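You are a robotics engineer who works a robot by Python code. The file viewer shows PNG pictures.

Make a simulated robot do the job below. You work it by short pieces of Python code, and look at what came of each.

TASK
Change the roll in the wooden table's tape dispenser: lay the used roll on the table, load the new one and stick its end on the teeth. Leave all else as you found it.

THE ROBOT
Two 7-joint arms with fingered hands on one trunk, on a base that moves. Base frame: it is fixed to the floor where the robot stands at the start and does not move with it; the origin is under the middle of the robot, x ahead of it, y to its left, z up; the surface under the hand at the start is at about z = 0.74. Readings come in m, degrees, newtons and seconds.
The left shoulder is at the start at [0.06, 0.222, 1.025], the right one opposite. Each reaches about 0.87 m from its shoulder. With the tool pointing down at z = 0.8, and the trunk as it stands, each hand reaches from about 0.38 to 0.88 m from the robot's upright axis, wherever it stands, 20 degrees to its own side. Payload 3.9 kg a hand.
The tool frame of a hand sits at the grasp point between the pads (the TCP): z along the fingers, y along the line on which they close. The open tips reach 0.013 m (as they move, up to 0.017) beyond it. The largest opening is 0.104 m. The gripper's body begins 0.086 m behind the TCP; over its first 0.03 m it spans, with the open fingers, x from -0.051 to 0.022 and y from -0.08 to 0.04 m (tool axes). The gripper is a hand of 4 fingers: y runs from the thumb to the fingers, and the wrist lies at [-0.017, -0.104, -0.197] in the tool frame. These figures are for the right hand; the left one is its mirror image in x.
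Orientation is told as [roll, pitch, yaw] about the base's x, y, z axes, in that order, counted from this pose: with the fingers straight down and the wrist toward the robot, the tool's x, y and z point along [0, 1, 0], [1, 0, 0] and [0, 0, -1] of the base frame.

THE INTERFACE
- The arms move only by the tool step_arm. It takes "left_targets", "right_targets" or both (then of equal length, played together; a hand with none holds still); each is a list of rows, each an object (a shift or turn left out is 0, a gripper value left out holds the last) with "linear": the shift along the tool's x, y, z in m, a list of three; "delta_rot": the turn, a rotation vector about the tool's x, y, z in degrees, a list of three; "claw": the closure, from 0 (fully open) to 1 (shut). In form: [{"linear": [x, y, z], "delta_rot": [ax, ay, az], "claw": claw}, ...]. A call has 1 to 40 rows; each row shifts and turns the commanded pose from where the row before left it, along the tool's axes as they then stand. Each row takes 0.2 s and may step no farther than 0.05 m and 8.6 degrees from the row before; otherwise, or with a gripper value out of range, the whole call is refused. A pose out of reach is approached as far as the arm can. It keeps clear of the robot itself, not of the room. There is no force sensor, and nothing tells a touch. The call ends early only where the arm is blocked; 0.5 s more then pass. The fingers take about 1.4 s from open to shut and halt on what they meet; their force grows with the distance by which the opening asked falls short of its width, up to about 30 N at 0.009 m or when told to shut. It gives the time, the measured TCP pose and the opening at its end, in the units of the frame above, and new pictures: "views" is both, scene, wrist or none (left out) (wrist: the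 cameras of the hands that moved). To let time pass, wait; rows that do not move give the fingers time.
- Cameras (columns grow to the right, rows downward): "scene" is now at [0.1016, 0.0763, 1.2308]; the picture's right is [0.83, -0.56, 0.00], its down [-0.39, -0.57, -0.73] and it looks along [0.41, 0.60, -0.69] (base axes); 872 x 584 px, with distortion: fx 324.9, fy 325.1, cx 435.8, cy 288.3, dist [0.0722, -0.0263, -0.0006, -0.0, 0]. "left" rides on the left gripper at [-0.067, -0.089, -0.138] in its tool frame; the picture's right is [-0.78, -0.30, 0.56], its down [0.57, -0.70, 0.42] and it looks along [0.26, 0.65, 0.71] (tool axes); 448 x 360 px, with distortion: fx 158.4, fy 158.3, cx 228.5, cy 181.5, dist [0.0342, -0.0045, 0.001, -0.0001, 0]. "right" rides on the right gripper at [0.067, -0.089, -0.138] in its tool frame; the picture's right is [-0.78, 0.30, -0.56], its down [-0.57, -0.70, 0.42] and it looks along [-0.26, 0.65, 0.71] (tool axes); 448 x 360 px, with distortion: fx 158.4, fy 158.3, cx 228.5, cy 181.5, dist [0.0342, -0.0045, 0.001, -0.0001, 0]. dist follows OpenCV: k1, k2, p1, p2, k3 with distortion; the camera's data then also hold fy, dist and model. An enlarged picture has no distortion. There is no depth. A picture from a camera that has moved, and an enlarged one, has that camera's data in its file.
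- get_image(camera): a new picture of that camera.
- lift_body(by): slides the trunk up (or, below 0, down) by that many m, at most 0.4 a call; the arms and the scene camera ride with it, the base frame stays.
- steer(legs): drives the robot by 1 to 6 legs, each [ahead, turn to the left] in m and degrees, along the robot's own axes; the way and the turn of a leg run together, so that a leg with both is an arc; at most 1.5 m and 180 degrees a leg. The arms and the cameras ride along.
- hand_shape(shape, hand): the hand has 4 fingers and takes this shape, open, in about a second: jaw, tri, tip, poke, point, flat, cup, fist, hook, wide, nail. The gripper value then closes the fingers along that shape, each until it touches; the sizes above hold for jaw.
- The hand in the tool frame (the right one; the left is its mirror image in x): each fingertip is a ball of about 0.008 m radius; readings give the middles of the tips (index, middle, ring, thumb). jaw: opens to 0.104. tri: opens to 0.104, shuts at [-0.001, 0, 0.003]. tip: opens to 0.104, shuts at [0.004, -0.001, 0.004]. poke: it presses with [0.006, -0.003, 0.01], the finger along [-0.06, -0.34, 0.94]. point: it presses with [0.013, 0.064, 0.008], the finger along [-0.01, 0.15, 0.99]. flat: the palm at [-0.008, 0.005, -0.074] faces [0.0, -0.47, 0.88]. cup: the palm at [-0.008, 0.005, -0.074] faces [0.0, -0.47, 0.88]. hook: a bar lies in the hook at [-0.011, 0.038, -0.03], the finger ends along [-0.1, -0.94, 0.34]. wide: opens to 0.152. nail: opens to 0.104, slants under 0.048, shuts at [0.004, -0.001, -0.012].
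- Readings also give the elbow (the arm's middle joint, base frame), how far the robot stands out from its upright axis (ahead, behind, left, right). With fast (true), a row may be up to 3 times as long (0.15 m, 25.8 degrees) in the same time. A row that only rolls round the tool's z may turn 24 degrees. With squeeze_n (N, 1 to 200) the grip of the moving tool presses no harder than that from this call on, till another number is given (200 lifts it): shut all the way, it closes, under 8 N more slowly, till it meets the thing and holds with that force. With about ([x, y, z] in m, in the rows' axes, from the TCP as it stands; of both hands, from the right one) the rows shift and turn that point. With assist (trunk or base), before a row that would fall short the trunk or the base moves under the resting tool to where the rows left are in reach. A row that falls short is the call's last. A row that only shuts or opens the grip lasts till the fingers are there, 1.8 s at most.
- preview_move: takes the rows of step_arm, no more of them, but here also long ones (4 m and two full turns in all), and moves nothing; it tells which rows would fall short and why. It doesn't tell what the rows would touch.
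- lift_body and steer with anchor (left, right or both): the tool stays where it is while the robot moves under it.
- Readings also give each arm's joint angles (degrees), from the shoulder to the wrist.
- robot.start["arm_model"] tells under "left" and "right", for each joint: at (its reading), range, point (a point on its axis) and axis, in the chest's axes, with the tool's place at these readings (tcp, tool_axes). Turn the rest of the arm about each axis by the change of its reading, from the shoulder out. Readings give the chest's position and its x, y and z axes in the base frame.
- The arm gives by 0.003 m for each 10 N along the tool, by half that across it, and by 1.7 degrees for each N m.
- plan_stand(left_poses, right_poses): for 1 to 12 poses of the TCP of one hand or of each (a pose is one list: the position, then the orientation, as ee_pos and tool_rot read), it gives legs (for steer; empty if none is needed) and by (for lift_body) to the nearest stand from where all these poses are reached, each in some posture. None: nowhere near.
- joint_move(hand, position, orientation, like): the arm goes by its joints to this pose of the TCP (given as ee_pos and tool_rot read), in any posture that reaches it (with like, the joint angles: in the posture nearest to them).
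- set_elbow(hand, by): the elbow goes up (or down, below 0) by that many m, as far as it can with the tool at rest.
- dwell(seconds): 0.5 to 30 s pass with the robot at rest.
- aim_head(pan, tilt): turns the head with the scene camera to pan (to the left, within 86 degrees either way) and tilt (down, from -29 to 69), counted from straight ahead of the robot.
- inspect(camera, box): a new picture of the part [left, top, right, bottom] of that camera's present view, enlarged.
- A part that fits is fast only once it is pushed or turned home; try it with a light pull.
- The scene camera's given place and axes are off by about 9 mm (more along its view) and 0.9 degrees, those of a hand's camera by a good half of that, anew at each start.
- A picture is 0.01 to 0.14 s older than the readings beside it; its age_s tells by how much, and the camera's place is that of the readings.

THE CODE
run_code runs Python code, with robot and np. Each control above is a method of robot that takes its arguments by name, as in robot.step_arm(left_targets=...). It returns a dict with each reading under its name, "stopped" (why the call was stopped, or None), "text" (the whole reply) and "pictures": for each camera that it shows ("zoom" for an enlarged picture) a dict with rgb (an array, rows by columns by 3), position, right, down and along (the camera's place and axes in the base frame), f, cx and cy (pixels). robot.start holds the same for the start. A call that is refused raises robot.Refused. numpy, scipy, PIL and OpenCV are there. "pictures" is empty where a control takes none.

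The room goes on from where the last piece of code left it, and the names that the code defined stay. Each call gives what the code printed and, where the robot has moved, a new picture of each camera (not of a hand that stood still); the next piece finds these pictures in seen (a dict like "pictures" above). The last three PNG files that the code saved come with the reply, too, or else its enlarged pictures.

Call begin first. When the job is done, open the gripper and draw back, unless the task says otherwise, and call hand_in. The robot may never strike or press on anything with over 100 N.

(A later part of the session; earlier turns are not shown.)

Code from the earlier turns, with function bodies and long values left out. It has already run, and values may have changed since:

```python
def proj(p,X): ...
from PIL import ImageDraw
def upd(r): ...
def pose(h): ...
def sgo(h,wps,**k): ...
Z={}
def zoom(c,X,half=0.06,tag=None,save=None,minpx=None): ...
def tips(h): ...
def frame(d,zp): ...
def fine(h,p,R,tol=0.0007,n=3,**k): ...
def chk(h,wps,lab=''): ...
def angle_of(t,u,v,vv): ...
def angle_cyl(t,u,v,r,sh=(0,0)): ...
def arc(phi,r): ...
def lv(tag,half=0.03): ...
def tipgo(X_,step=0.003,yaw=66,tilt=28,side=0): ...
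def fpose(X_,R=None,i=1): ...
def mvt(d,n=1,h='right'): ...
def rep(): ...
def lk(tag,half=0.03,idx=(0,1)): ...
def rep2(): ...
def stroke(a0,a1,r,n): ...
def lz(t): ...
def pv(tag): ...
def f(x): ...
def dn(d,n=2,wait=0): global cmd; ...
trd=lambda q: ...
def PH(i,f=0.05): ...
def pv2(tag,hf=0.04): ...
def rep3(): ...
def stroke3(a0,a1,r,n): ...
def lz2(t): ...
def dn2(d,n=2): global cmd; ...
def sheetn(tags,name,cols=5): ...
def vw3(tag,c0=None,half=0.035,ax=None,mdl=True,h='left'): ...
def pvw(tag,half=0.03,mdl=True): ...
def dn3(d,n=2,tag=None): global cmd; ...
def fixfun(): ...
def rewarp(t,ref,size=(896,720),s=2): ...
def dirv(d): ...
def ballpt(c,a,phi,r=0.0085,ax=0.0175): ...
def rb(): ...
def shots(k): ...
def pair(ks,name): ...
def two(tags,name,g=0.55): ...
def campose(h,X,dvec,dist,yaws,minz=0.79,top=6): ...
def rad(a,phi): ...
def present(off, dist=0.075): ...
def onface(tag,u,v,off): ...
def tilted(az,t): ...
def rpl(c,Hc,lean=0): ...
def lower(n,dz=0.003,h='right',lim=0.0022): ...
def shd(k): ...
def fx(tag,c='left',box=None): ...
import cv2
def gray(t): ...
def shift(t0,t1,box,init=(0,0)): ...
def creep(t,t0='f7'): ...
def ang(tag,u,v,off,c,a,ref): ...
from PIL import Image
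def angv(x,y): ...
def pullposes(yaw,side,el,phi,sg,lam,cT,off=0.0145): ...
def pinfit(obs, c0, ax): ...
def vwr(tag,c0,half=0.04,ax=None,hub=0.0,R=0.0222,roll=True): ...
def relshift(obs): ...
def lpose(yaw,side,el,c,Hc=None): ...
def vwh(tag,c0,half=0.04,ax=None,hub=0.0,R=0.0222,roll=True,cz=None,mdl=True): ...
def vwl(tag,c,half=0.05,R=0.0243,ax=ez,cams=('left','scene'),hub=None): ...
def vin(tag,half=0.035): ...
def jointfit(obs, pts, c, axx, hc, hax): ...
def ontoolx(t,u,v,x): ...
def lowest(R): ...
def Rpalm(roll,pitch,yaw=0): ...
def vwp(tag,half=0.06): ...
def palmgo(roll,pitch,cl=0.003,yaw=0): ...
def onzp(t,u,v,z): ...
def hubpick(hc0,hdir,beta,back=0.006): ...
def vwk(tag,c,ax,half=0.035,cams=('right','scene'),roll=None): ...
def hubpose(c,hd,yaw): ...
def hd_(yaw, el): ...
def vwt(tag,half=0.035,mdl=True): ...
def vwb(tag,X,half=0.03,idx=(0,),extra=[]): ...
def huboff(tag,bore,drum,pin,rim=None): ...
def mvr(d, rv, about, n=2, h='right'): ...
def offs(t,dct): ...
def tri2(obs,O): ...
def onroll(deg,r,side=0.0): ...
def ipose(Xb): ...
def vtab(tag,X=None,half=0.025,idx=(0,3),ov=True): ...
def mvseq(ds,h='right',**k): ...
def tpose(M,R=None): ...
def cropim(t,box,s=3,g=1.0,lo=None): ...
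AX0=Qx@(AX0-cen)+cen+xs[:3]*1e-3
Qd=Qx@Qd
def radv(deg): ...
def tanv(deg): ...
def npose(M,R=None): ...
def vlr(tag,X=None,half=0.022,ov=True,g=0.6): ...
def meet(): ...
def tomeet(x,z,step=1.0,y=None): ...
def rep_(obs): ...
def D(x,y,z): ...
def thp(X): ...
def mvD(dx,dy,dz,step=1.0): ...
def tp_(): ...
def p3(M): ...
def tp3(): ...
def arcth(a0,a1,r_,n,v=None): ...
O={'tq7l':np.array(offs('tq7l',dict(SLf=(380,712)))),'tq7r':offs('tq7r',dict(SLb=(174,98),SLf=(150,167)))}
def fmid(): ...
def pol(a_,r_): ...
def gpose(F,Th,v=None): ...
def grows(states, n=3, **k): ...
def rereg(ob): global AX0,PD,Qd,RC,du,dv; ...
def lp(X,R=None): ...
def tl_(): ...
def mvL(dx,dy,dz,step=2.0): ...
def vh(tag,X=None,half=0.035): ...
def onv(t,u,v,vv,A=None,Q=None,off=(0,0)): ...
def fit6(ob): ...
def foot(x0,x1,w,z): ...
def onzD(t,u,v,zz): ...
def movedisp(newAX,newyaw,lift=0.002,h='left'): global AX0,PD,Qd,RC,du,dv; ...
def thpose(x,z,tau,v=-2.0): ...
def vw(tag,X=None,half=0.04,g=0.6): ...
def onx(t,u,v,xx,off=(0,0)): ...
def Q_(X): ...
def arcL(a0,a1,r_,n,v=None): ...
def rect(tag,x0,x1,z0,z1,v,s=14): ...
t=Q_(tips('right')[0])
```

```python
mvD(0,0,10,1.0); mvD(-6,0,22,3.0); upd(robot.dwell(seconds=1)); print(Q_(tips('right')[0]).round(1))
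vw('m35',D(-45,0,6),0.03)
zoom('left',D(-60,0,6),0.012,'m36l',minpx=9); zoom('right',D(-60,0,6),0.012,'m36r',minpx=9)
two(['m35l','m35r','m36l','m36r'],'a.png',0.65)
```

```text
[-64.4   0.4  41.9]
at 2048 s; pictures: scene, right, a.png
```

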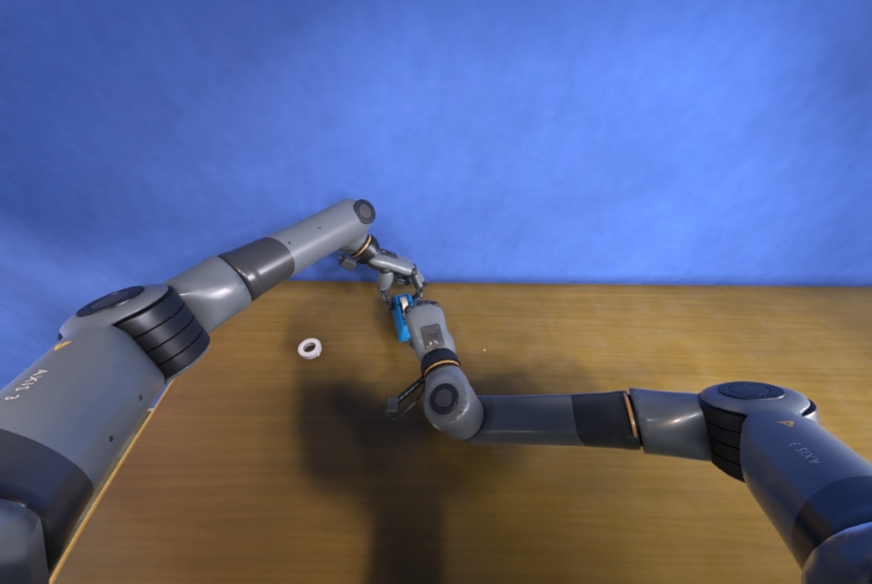

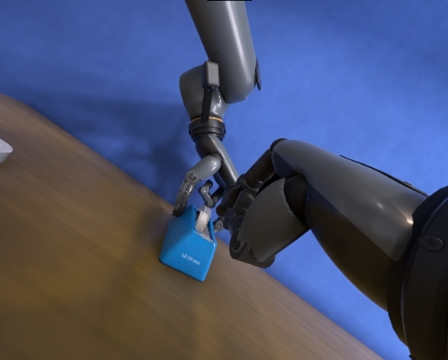

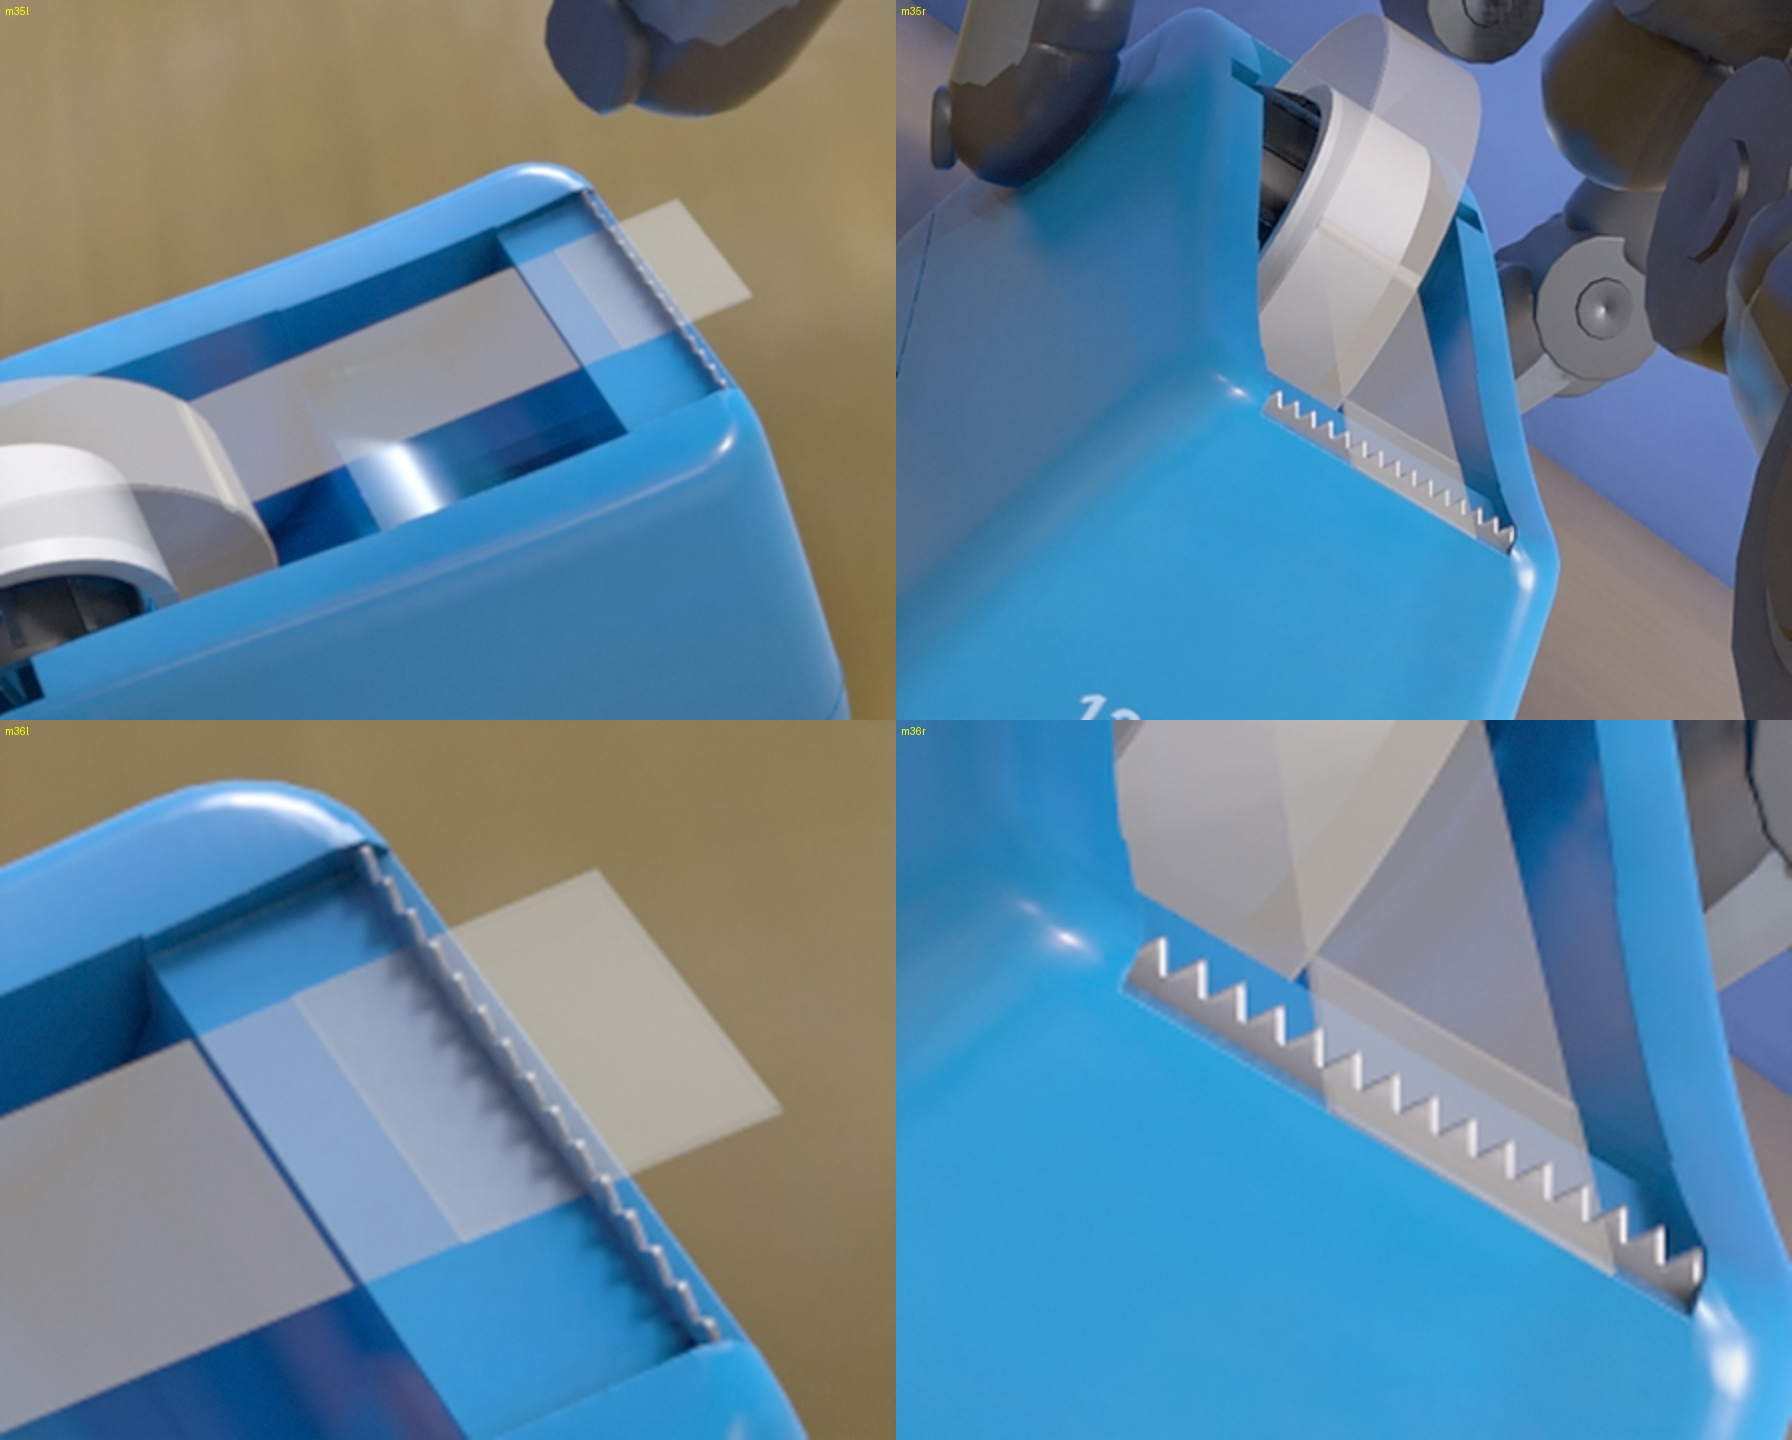

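```python
p,R=pose('right'); IB=R.T@(np.array(tips('right')[0])-p); print(IB*1e3)
IB=np.array([0.007,0,0.003])
Rk=frame(tanv(-35),-radv(-35)); x_,z_=pol(-32,37)
w0=(D(-50,-0.7,45)-Rk@IB,Rk); w1=(D(x_,-0.7,z_)-Rk@IB,Rk)
chk('right',[w0,w1]); sgo('right',[w0,w1],step=0.005,rstep=3); fine('right',*w1)
t=Q_(tips('right')[0]); print(t.round(1),np.hypot(t[0],t[2]))
vw('t0',D(-38,0,10),0.036)
```

```text
[7.  1.  3.6]
 right [ 52.  36. -85.  98. -23. -59. 103.] err 0.0 elb [ 0.45 -0.25  0.98] maxflex 106.0 min|q6| 59.0
right pos [0.7431 0.1345 0.8091] rpy [ -0.1 -35.4  14.3] gap 0.0 q [51.5, 35.8, -85.1, 97.4, -24.1, -59.9, 103.1] elbow [ 0.4493 -0.2509  0.9828] t 2051.4
right pos [0.744  0.1351 0.8107] rpy [  0.  -34.9  14.8] gap 0.0 q [51.8, 35.9, -84.8, 97.7, -23.2, -59.3, 102.5] elbow [ 0.4499 -0.2502  0.9834] t 2053.5
[-18.8  -1.4  32.6] 37.65080566150453
at 2053 s; pictures: scene, right, a.png
```

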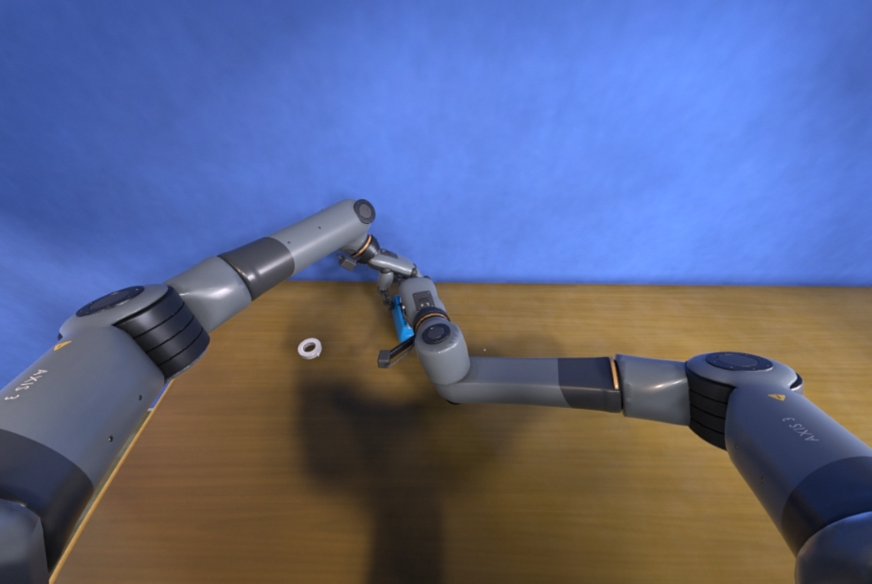

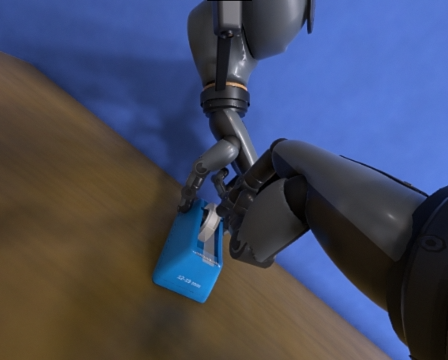

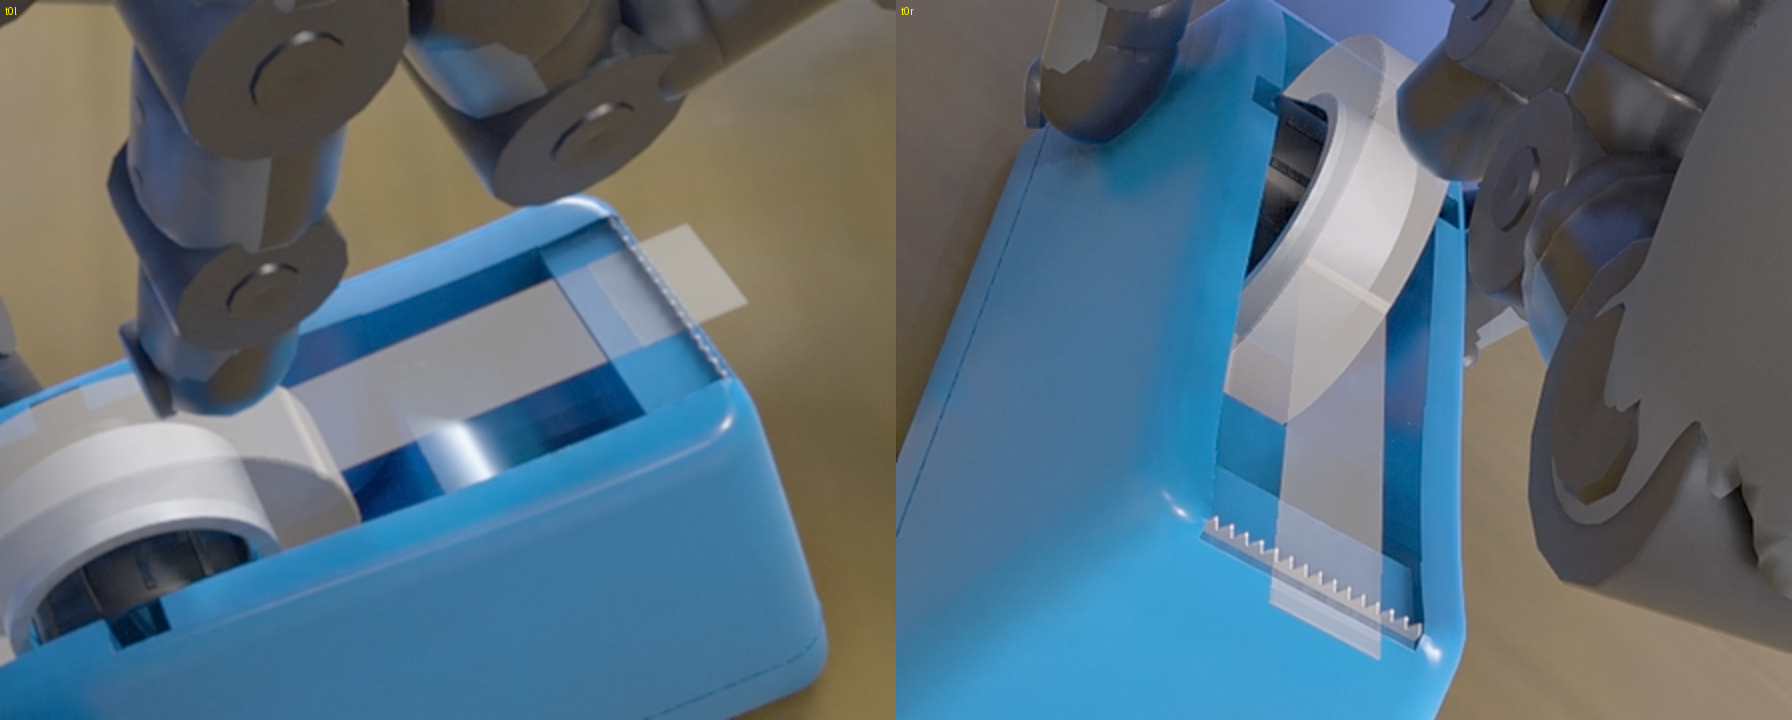

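```python
def arcI(a0,a1,r_,n,v=-0.7):
    t=Q_(tips('right')[0])
    P_=[t]+[np.array([r_*np.sin(np.radians(a_)),v,r_*np.cos(np.radians(a_))]) for a_ in np.linspace(a0,a1,n)]
    ds=[]
    for d in np.diff(P_,axis=0):
        k=max(1,int(np.ceil(np.linalg.norm(d)/0.9))); ds+=[Qd@d*1e-3/k]*k
    mvseq(ds); t=Q_(tips('right')[0]); print(t.round(1),'r',np.hypot(t[0],t[2]).round(1),'a',np.degrees(np.arctan2(t[0],t[2])).round(1))
arcI(-31,-30.9,31.3,2)
vw('t1',D(-38,0,10),0.036)
arcI(-30,-23,31.3,5)
vw('t2',D(-38,0,10),0.036)
two(['t1l','t1r','t2l','t2r'],'a.png',0.65)
```

```text
[-17.4   0.1  27. ] r 32.1 a -32.8
[-17.6  -3.5  27.8] r 32.9 a -32.3
at 2059 s; pictures: scene, right, a.png
```

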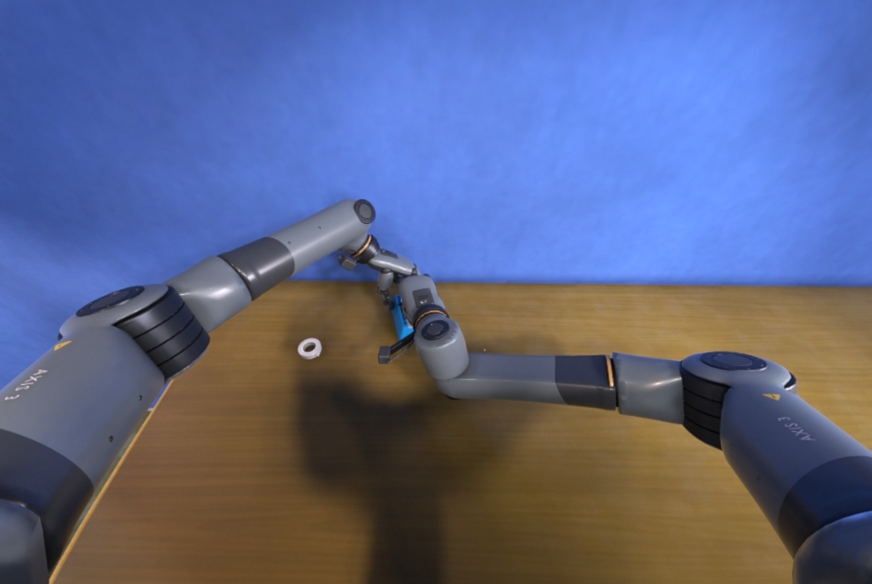

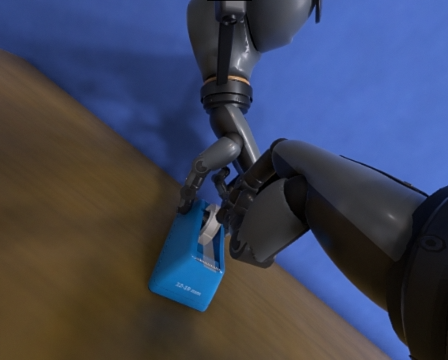

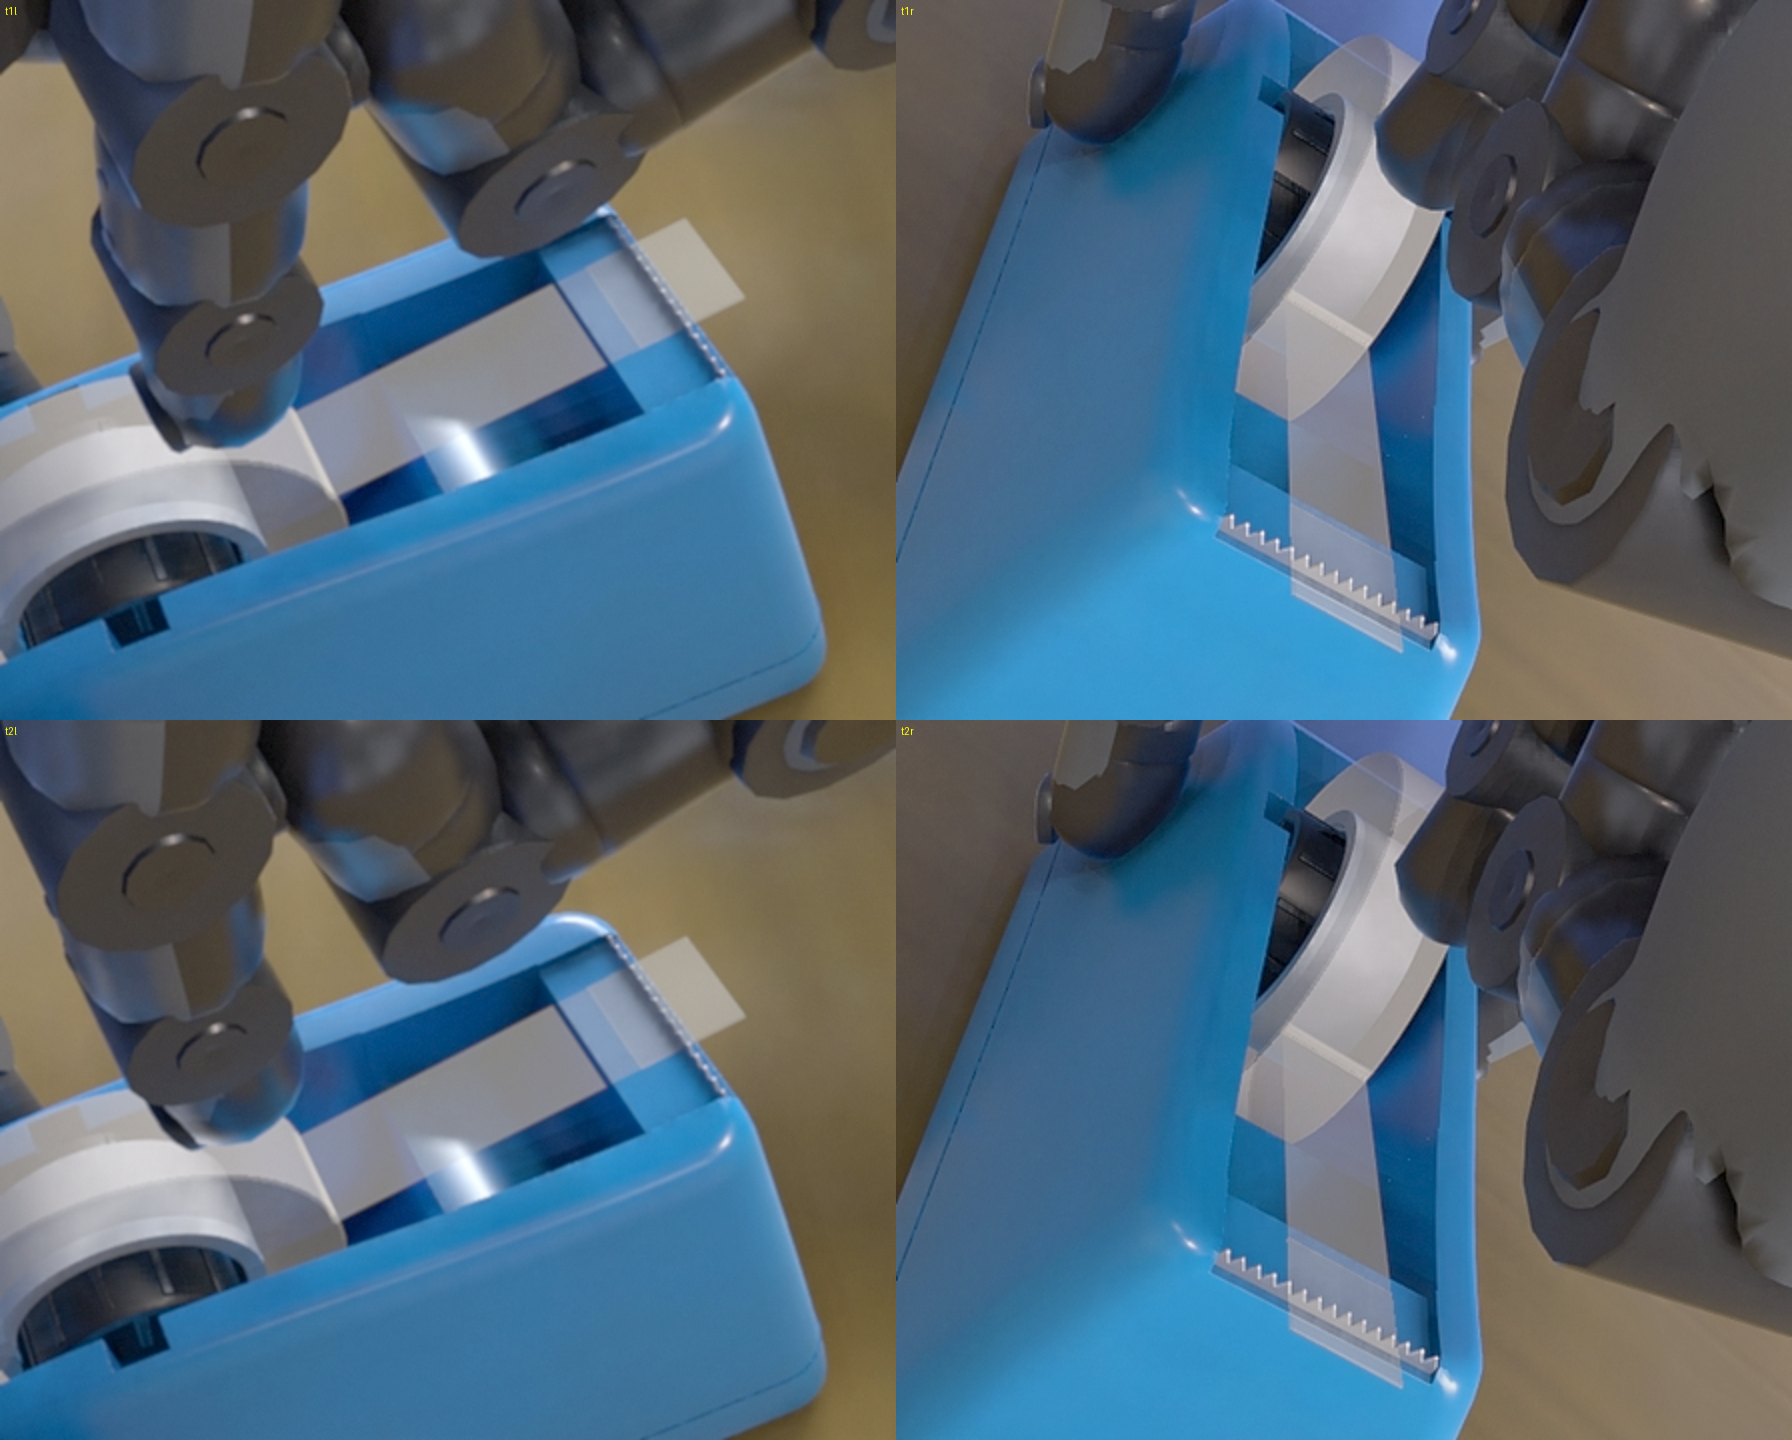

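```python
mvD(-4,0,0,1.0); mvD(-4,0,8,1.2); mvD(-25,0,20,4.0); upd(robot.dwell(seconds=1.5)); print(Q_(tips('right')[0]).round(1))
vw('t3',D(-25,0,8),0.045)
zoom('left',D(-60,0,6),0.012,'t4l',minpx=9); zoom('right',D(-60,0,6),0.012,'t4r',minpx=9)
two(['t3l','t3r','t4l','t4r'],'a.png',0.65)
```

```text
[-43.   -1.   56.3]
at 2067 s; pictures: scene, right, a.png
```

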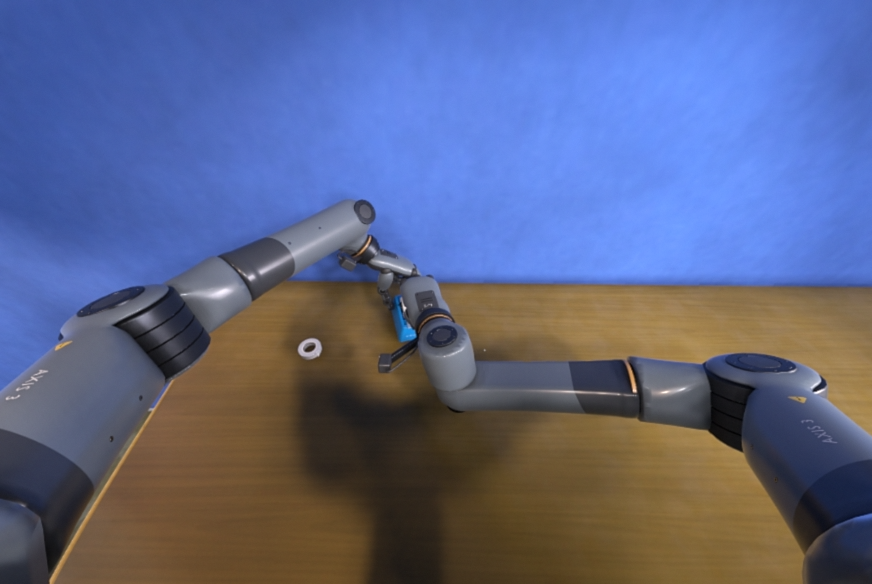

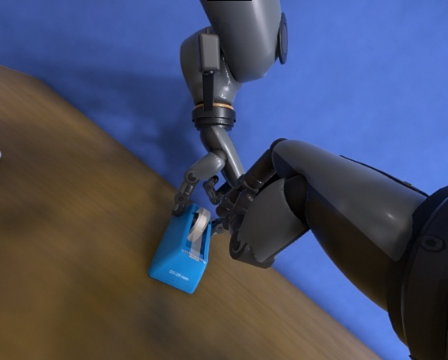

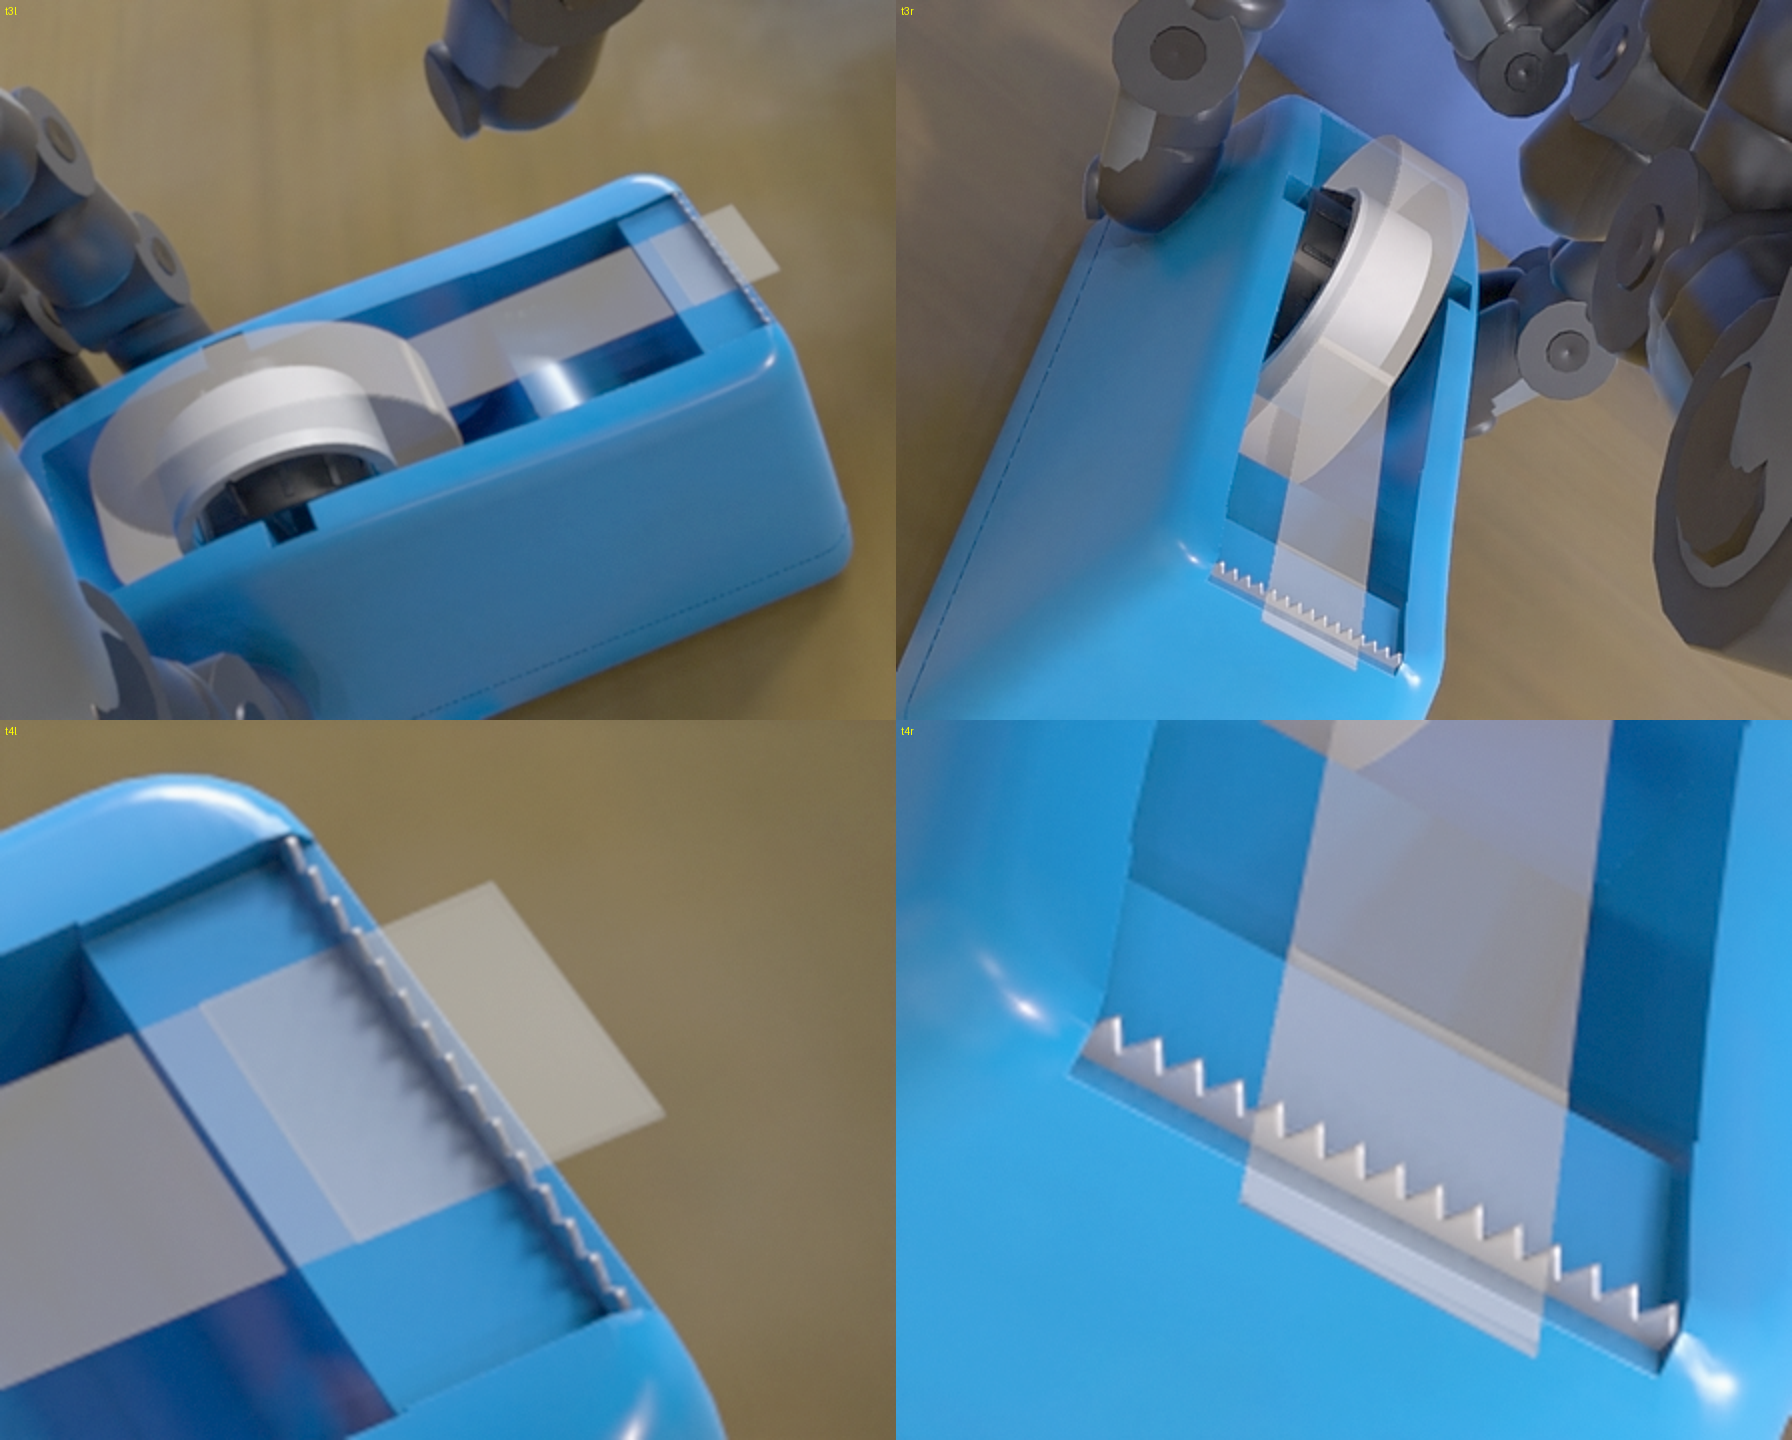

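```python
def plate(tl,tr,Lref,Rref,pts):
    O[tl]=offs(tl,Lref); O[tr]=offs(tr,Rref)
    return rep_({k:[(tl,*a),(tr,*b)] for k,(a,b) in pts.items()})
plate('t0l','t0r',{'TR':(615,220),'TL':(724,372)},{'TL':(320,518),'TR':(524,624)},{'tipL':((747,302),(373,603)),'tipR':((688,224),(484,660))})
plate('t1l','t1r',{'TR':(615,220),'TL':(724,372)},{'TL':(335,516),'TR':(541,623)},{'tipL':((745,297),(395,592)),'tipR':((686,218),(507,652))})
plate('t4l','t4r',{'TR':(291,118),'TL':(624,572)},{'TL':(221,297),'TR':(779,585)},{'tipL':((666,393),(344,480)),'tipR':((492,161),(642,636)),'rootL':((360,522),(389,262))})
plate('m36l','m36r',{'TR':(366,128),'TL':(712,602)},{'TL':(267,218),'TR':(803,528)},{'tipL':((784,389),(432,388)),'tipR':((597,150),(720,554))})
```

```text
t0l [[-5.3, 2.5], [-6.8, 0.8]]
t0r [[-1.2, 3.6], [-0.7, 0.6]]
tipL [-67.4   4.6   7.2] r 67.7 ang -83.9 [0.2 0.2]
tipR [-67.3  -6.6   7.3] r 67.7 ang -83.8 [0. 0.]
t1l [[-5.2, 2.9], [-6.7, 1.2]]
t1r [[4.6, 5.2], [6.1, 2.4]]
tipL [-67.2   4.7   8.1] r 67.6 ang -83.1 [0.3 0.3]
tipR [-67.2  -6.8   8.1] r 67.7 ang -83.1 [0.1 0.1]
t4l [[-24.8, 1.3], [-21.8, 1.9]]
t4r [[8.0, 28.2], [11.6, 23.3]]
tipL [-66.3   5.4   7.3] r 66.7 ang -83.7 [0. 0.]
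tipR [-66.2  -6.    7.3] r 66.6 ang -83.7 [0.1 0.1]
rootL [-55.7   5.    6.5] r 56.0 ang -83.4 [0. 0.]
m36l [[7.8, 2.5], [13.6, 4.2]]
m36r [[21.9, 12.5], [23.1, 7.9]]
tipL [-67.6   4.9   7.3] r 68.0 ang -83.8 [0. 0.]
tipR [-67.3  -6.6   7.2] r 67.7 ang -83.9 [0. 0.]
at 2067 s; pictures: none, as the robot has not moved
```

```python
def rect2(tag,ref,x0=-72,x1=-15,z0=-8,z1=16,v=5.0,s=15):
    off=offs(tag,ref); z=Z[tag]; xs=np.arange(x0,x1,1/s)[::-1]; zs=np.arange(z1,z0,-1/s); XX,ZZ=np.meshgrid(xs,zs)
    P=AX0+(np.stack([XX,np.full_like(XX,v),ZZ],-1).reshape(-1,3)*1e-3)@Qd.T
    uv=(proj(z,P)+off).reshape(XX.shape+(2,)).astype(np.float32)
    im=cv2.remap(z['rgb'],uv[...,0],uv[...,1],cv2.INTER_CUBIC)
    im=Image.fromarray((255*(im/255.)**0.6).astype(np.uint8)); d=ImageDraw.Draw(im)
    for x in range(int(np.ceil(x0/10))*10,x1,10): d.line([((x1-x)*s,0),((x1-x)*s,8)],fill=(255,255,0)); d.text(((x1-x)*s+2,8),str(x),fill=(255,255,0))
    for zz in range(int(np.ceil(z0/10))*10,z1,10): d.line([(0,(z1-zz)*s),(8,(z1-zz)*s)],fill=(255,255,0)); d.text((10,(z1-zz)*s),str(zz),fill=(255,255,0))
    d.line([((x1+54)*s,(z1-6.2)*s),((x1+61.5)*s,(z1-6.2)*s)],fill=(255,0,0))
    d.text((40,30),tag,fill=(255,0,0)); return im
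L_=[('m23l',(589,454)),('m26l',(544,494)),('m27l',(541,475)),('m28l',(541,475)),('m29l',(508,524)),('m30l',(508,516)),('m31l',(618,421)),('m34l',(583,470)),('t1l',(645,411)),('t3l',(705,352))]
ims=[rect2(t,{'FL':uv}) for t,uv in L_]
o=Image.new('RGB',(ims[0].width*2,ims[0].height*5))
for i,im in enumerate(ims): o.paste(im,(im.width*(i%2),im.height*(i//2)))
o.save('a.png')
```

```text
m23l [[-6.6, 7.8]]
m26l [[-6.7, 7.0]]
m27l [[-5.1, 0.8]]
m28l [[-4.8, 1.3]]
m29l [[-4.6, 1.8]]
m30l [[-2.3, -0.0]]
m31l [[-2.7, -1.0]]
m34l [[3.1, 4.5]]
t1l [[-9.3, 2.2]]
t3l [[-7.9, 2.1]]
at 2067 s; pictures: a.png
```

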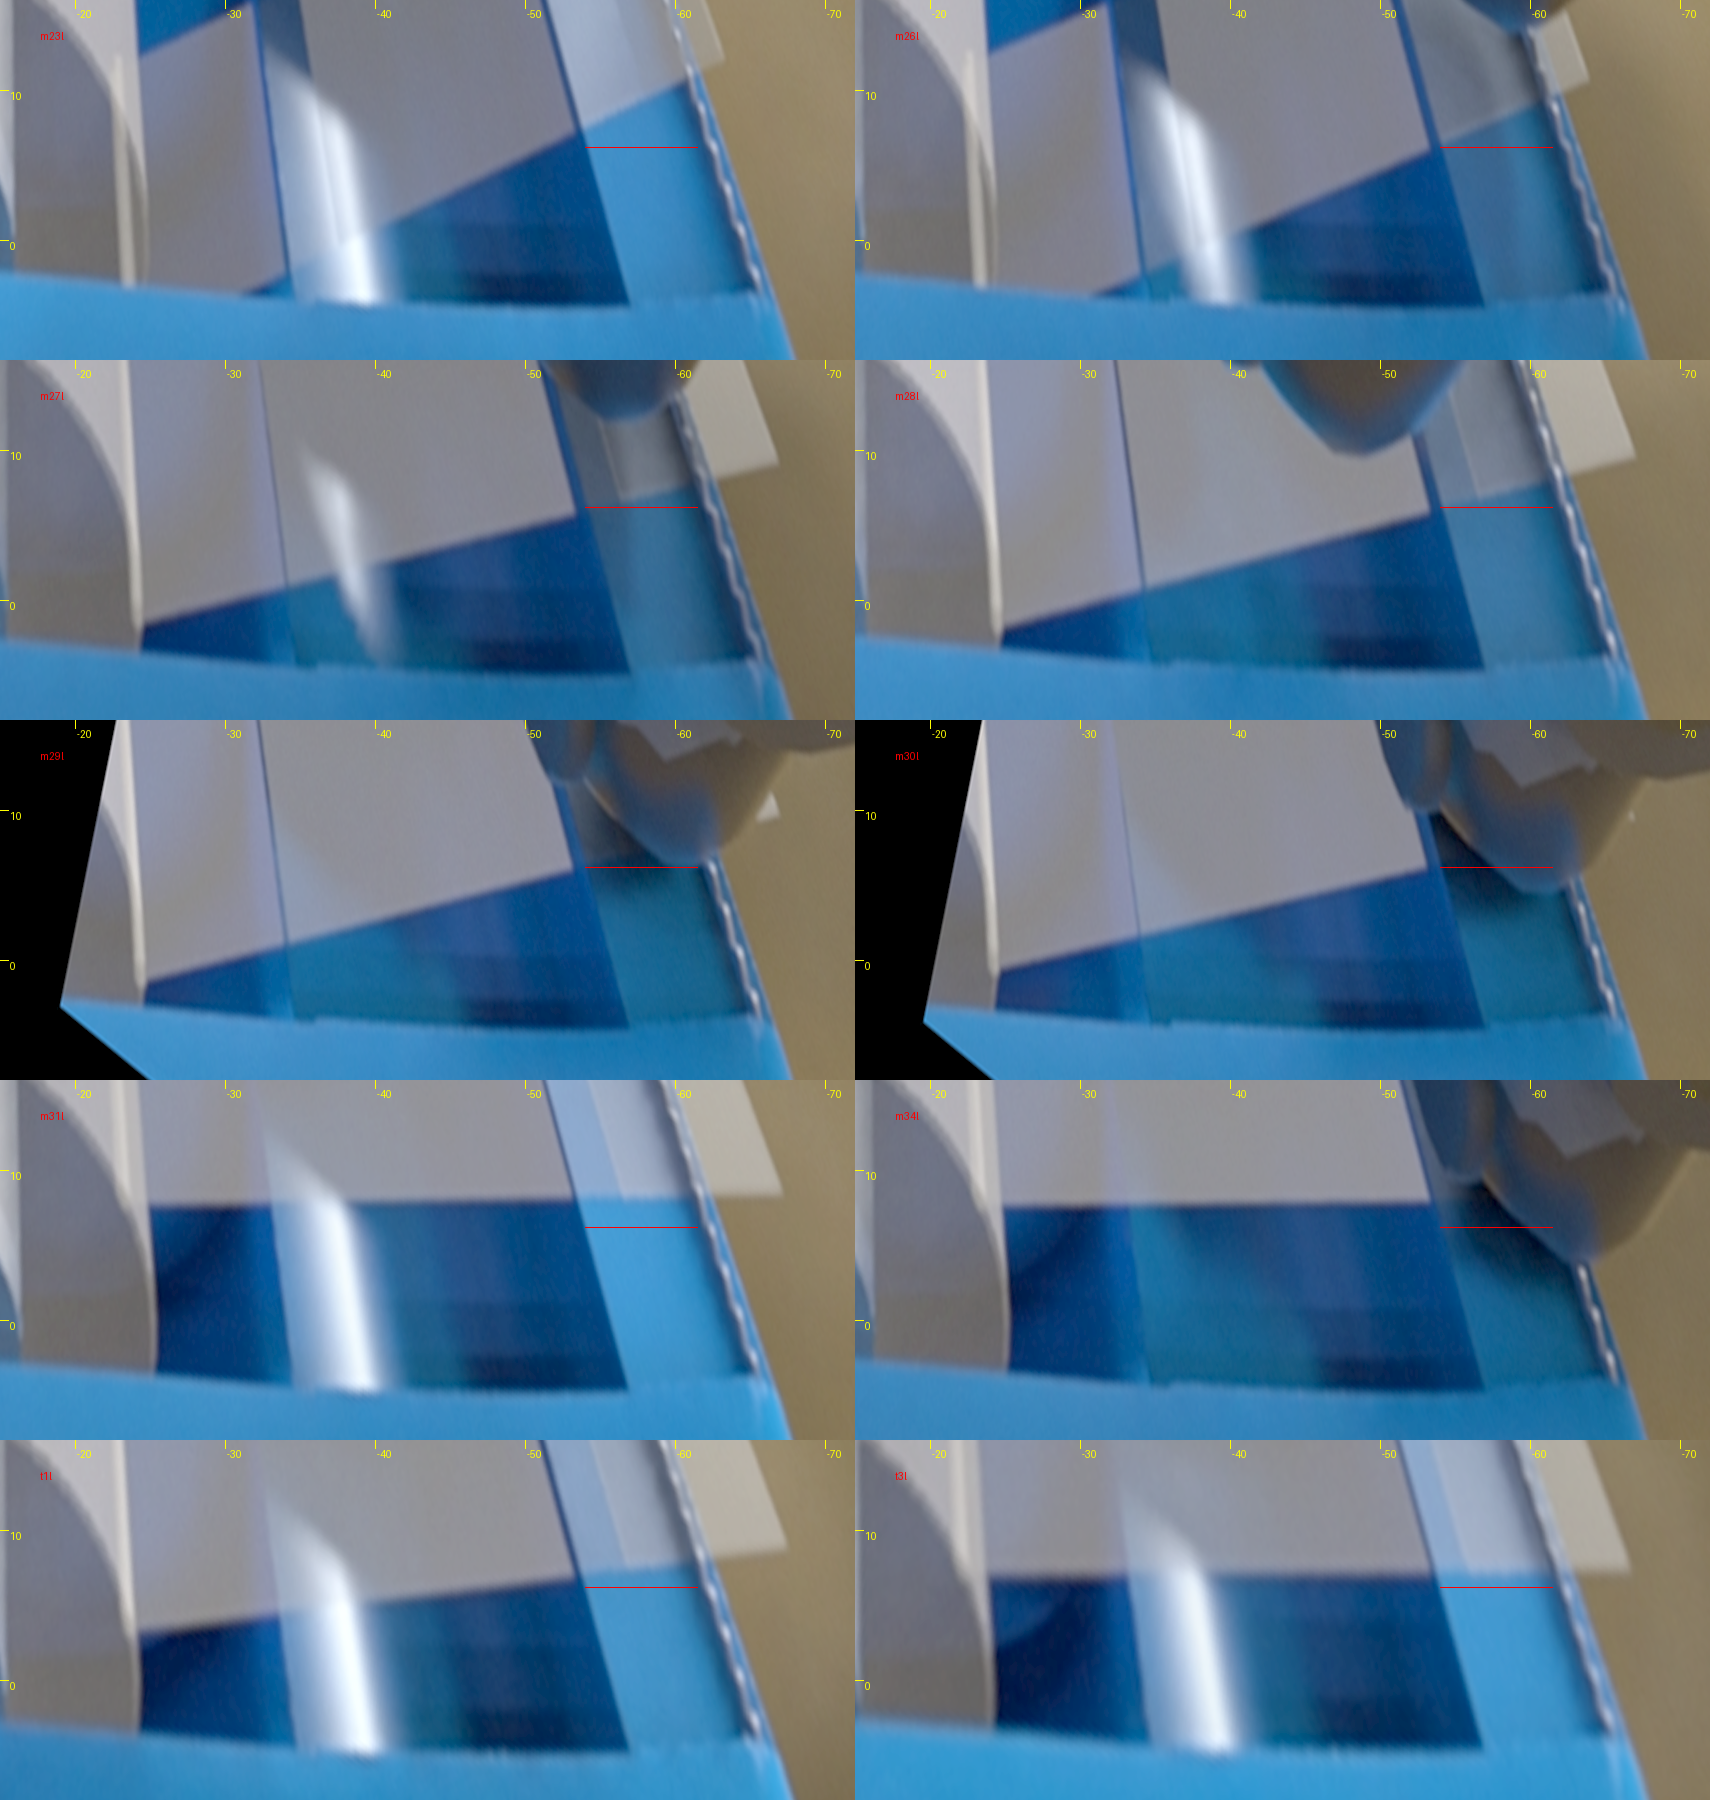

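```python
t=Q_(tips('right')[0]); x_,z_=pol(-22,37); mvD(x_-t[0],-0.7-t[1],z_-t[2],3.0)
arcI(-22,-22.1,31.7,2)
vw('u0',D(-38,0,10),0.036)
arcI(-23,-31,31.7,5)
vw('u1',D(-38,0,10),0.036)
mvD(*(np.array([np.sin(np.radians(-36)),0,np.cos(np.radians(-36))])*8),1.0); 
vw('u2',D(-38,0,10),0.036)
upd(robot.dwell(seconds=2)); vw('u3',D(-38,0,10),0.036)
two(['u0l','u1l','u2l','u3l'],'a.png',0.65)
```

```text
[-11.8   0.8  28.5] r 30.9 a -22.5
[-15.   -2.   27.6] r 31.4 a -28.5
at 2079 s; pictures: scene, right, a.png
```

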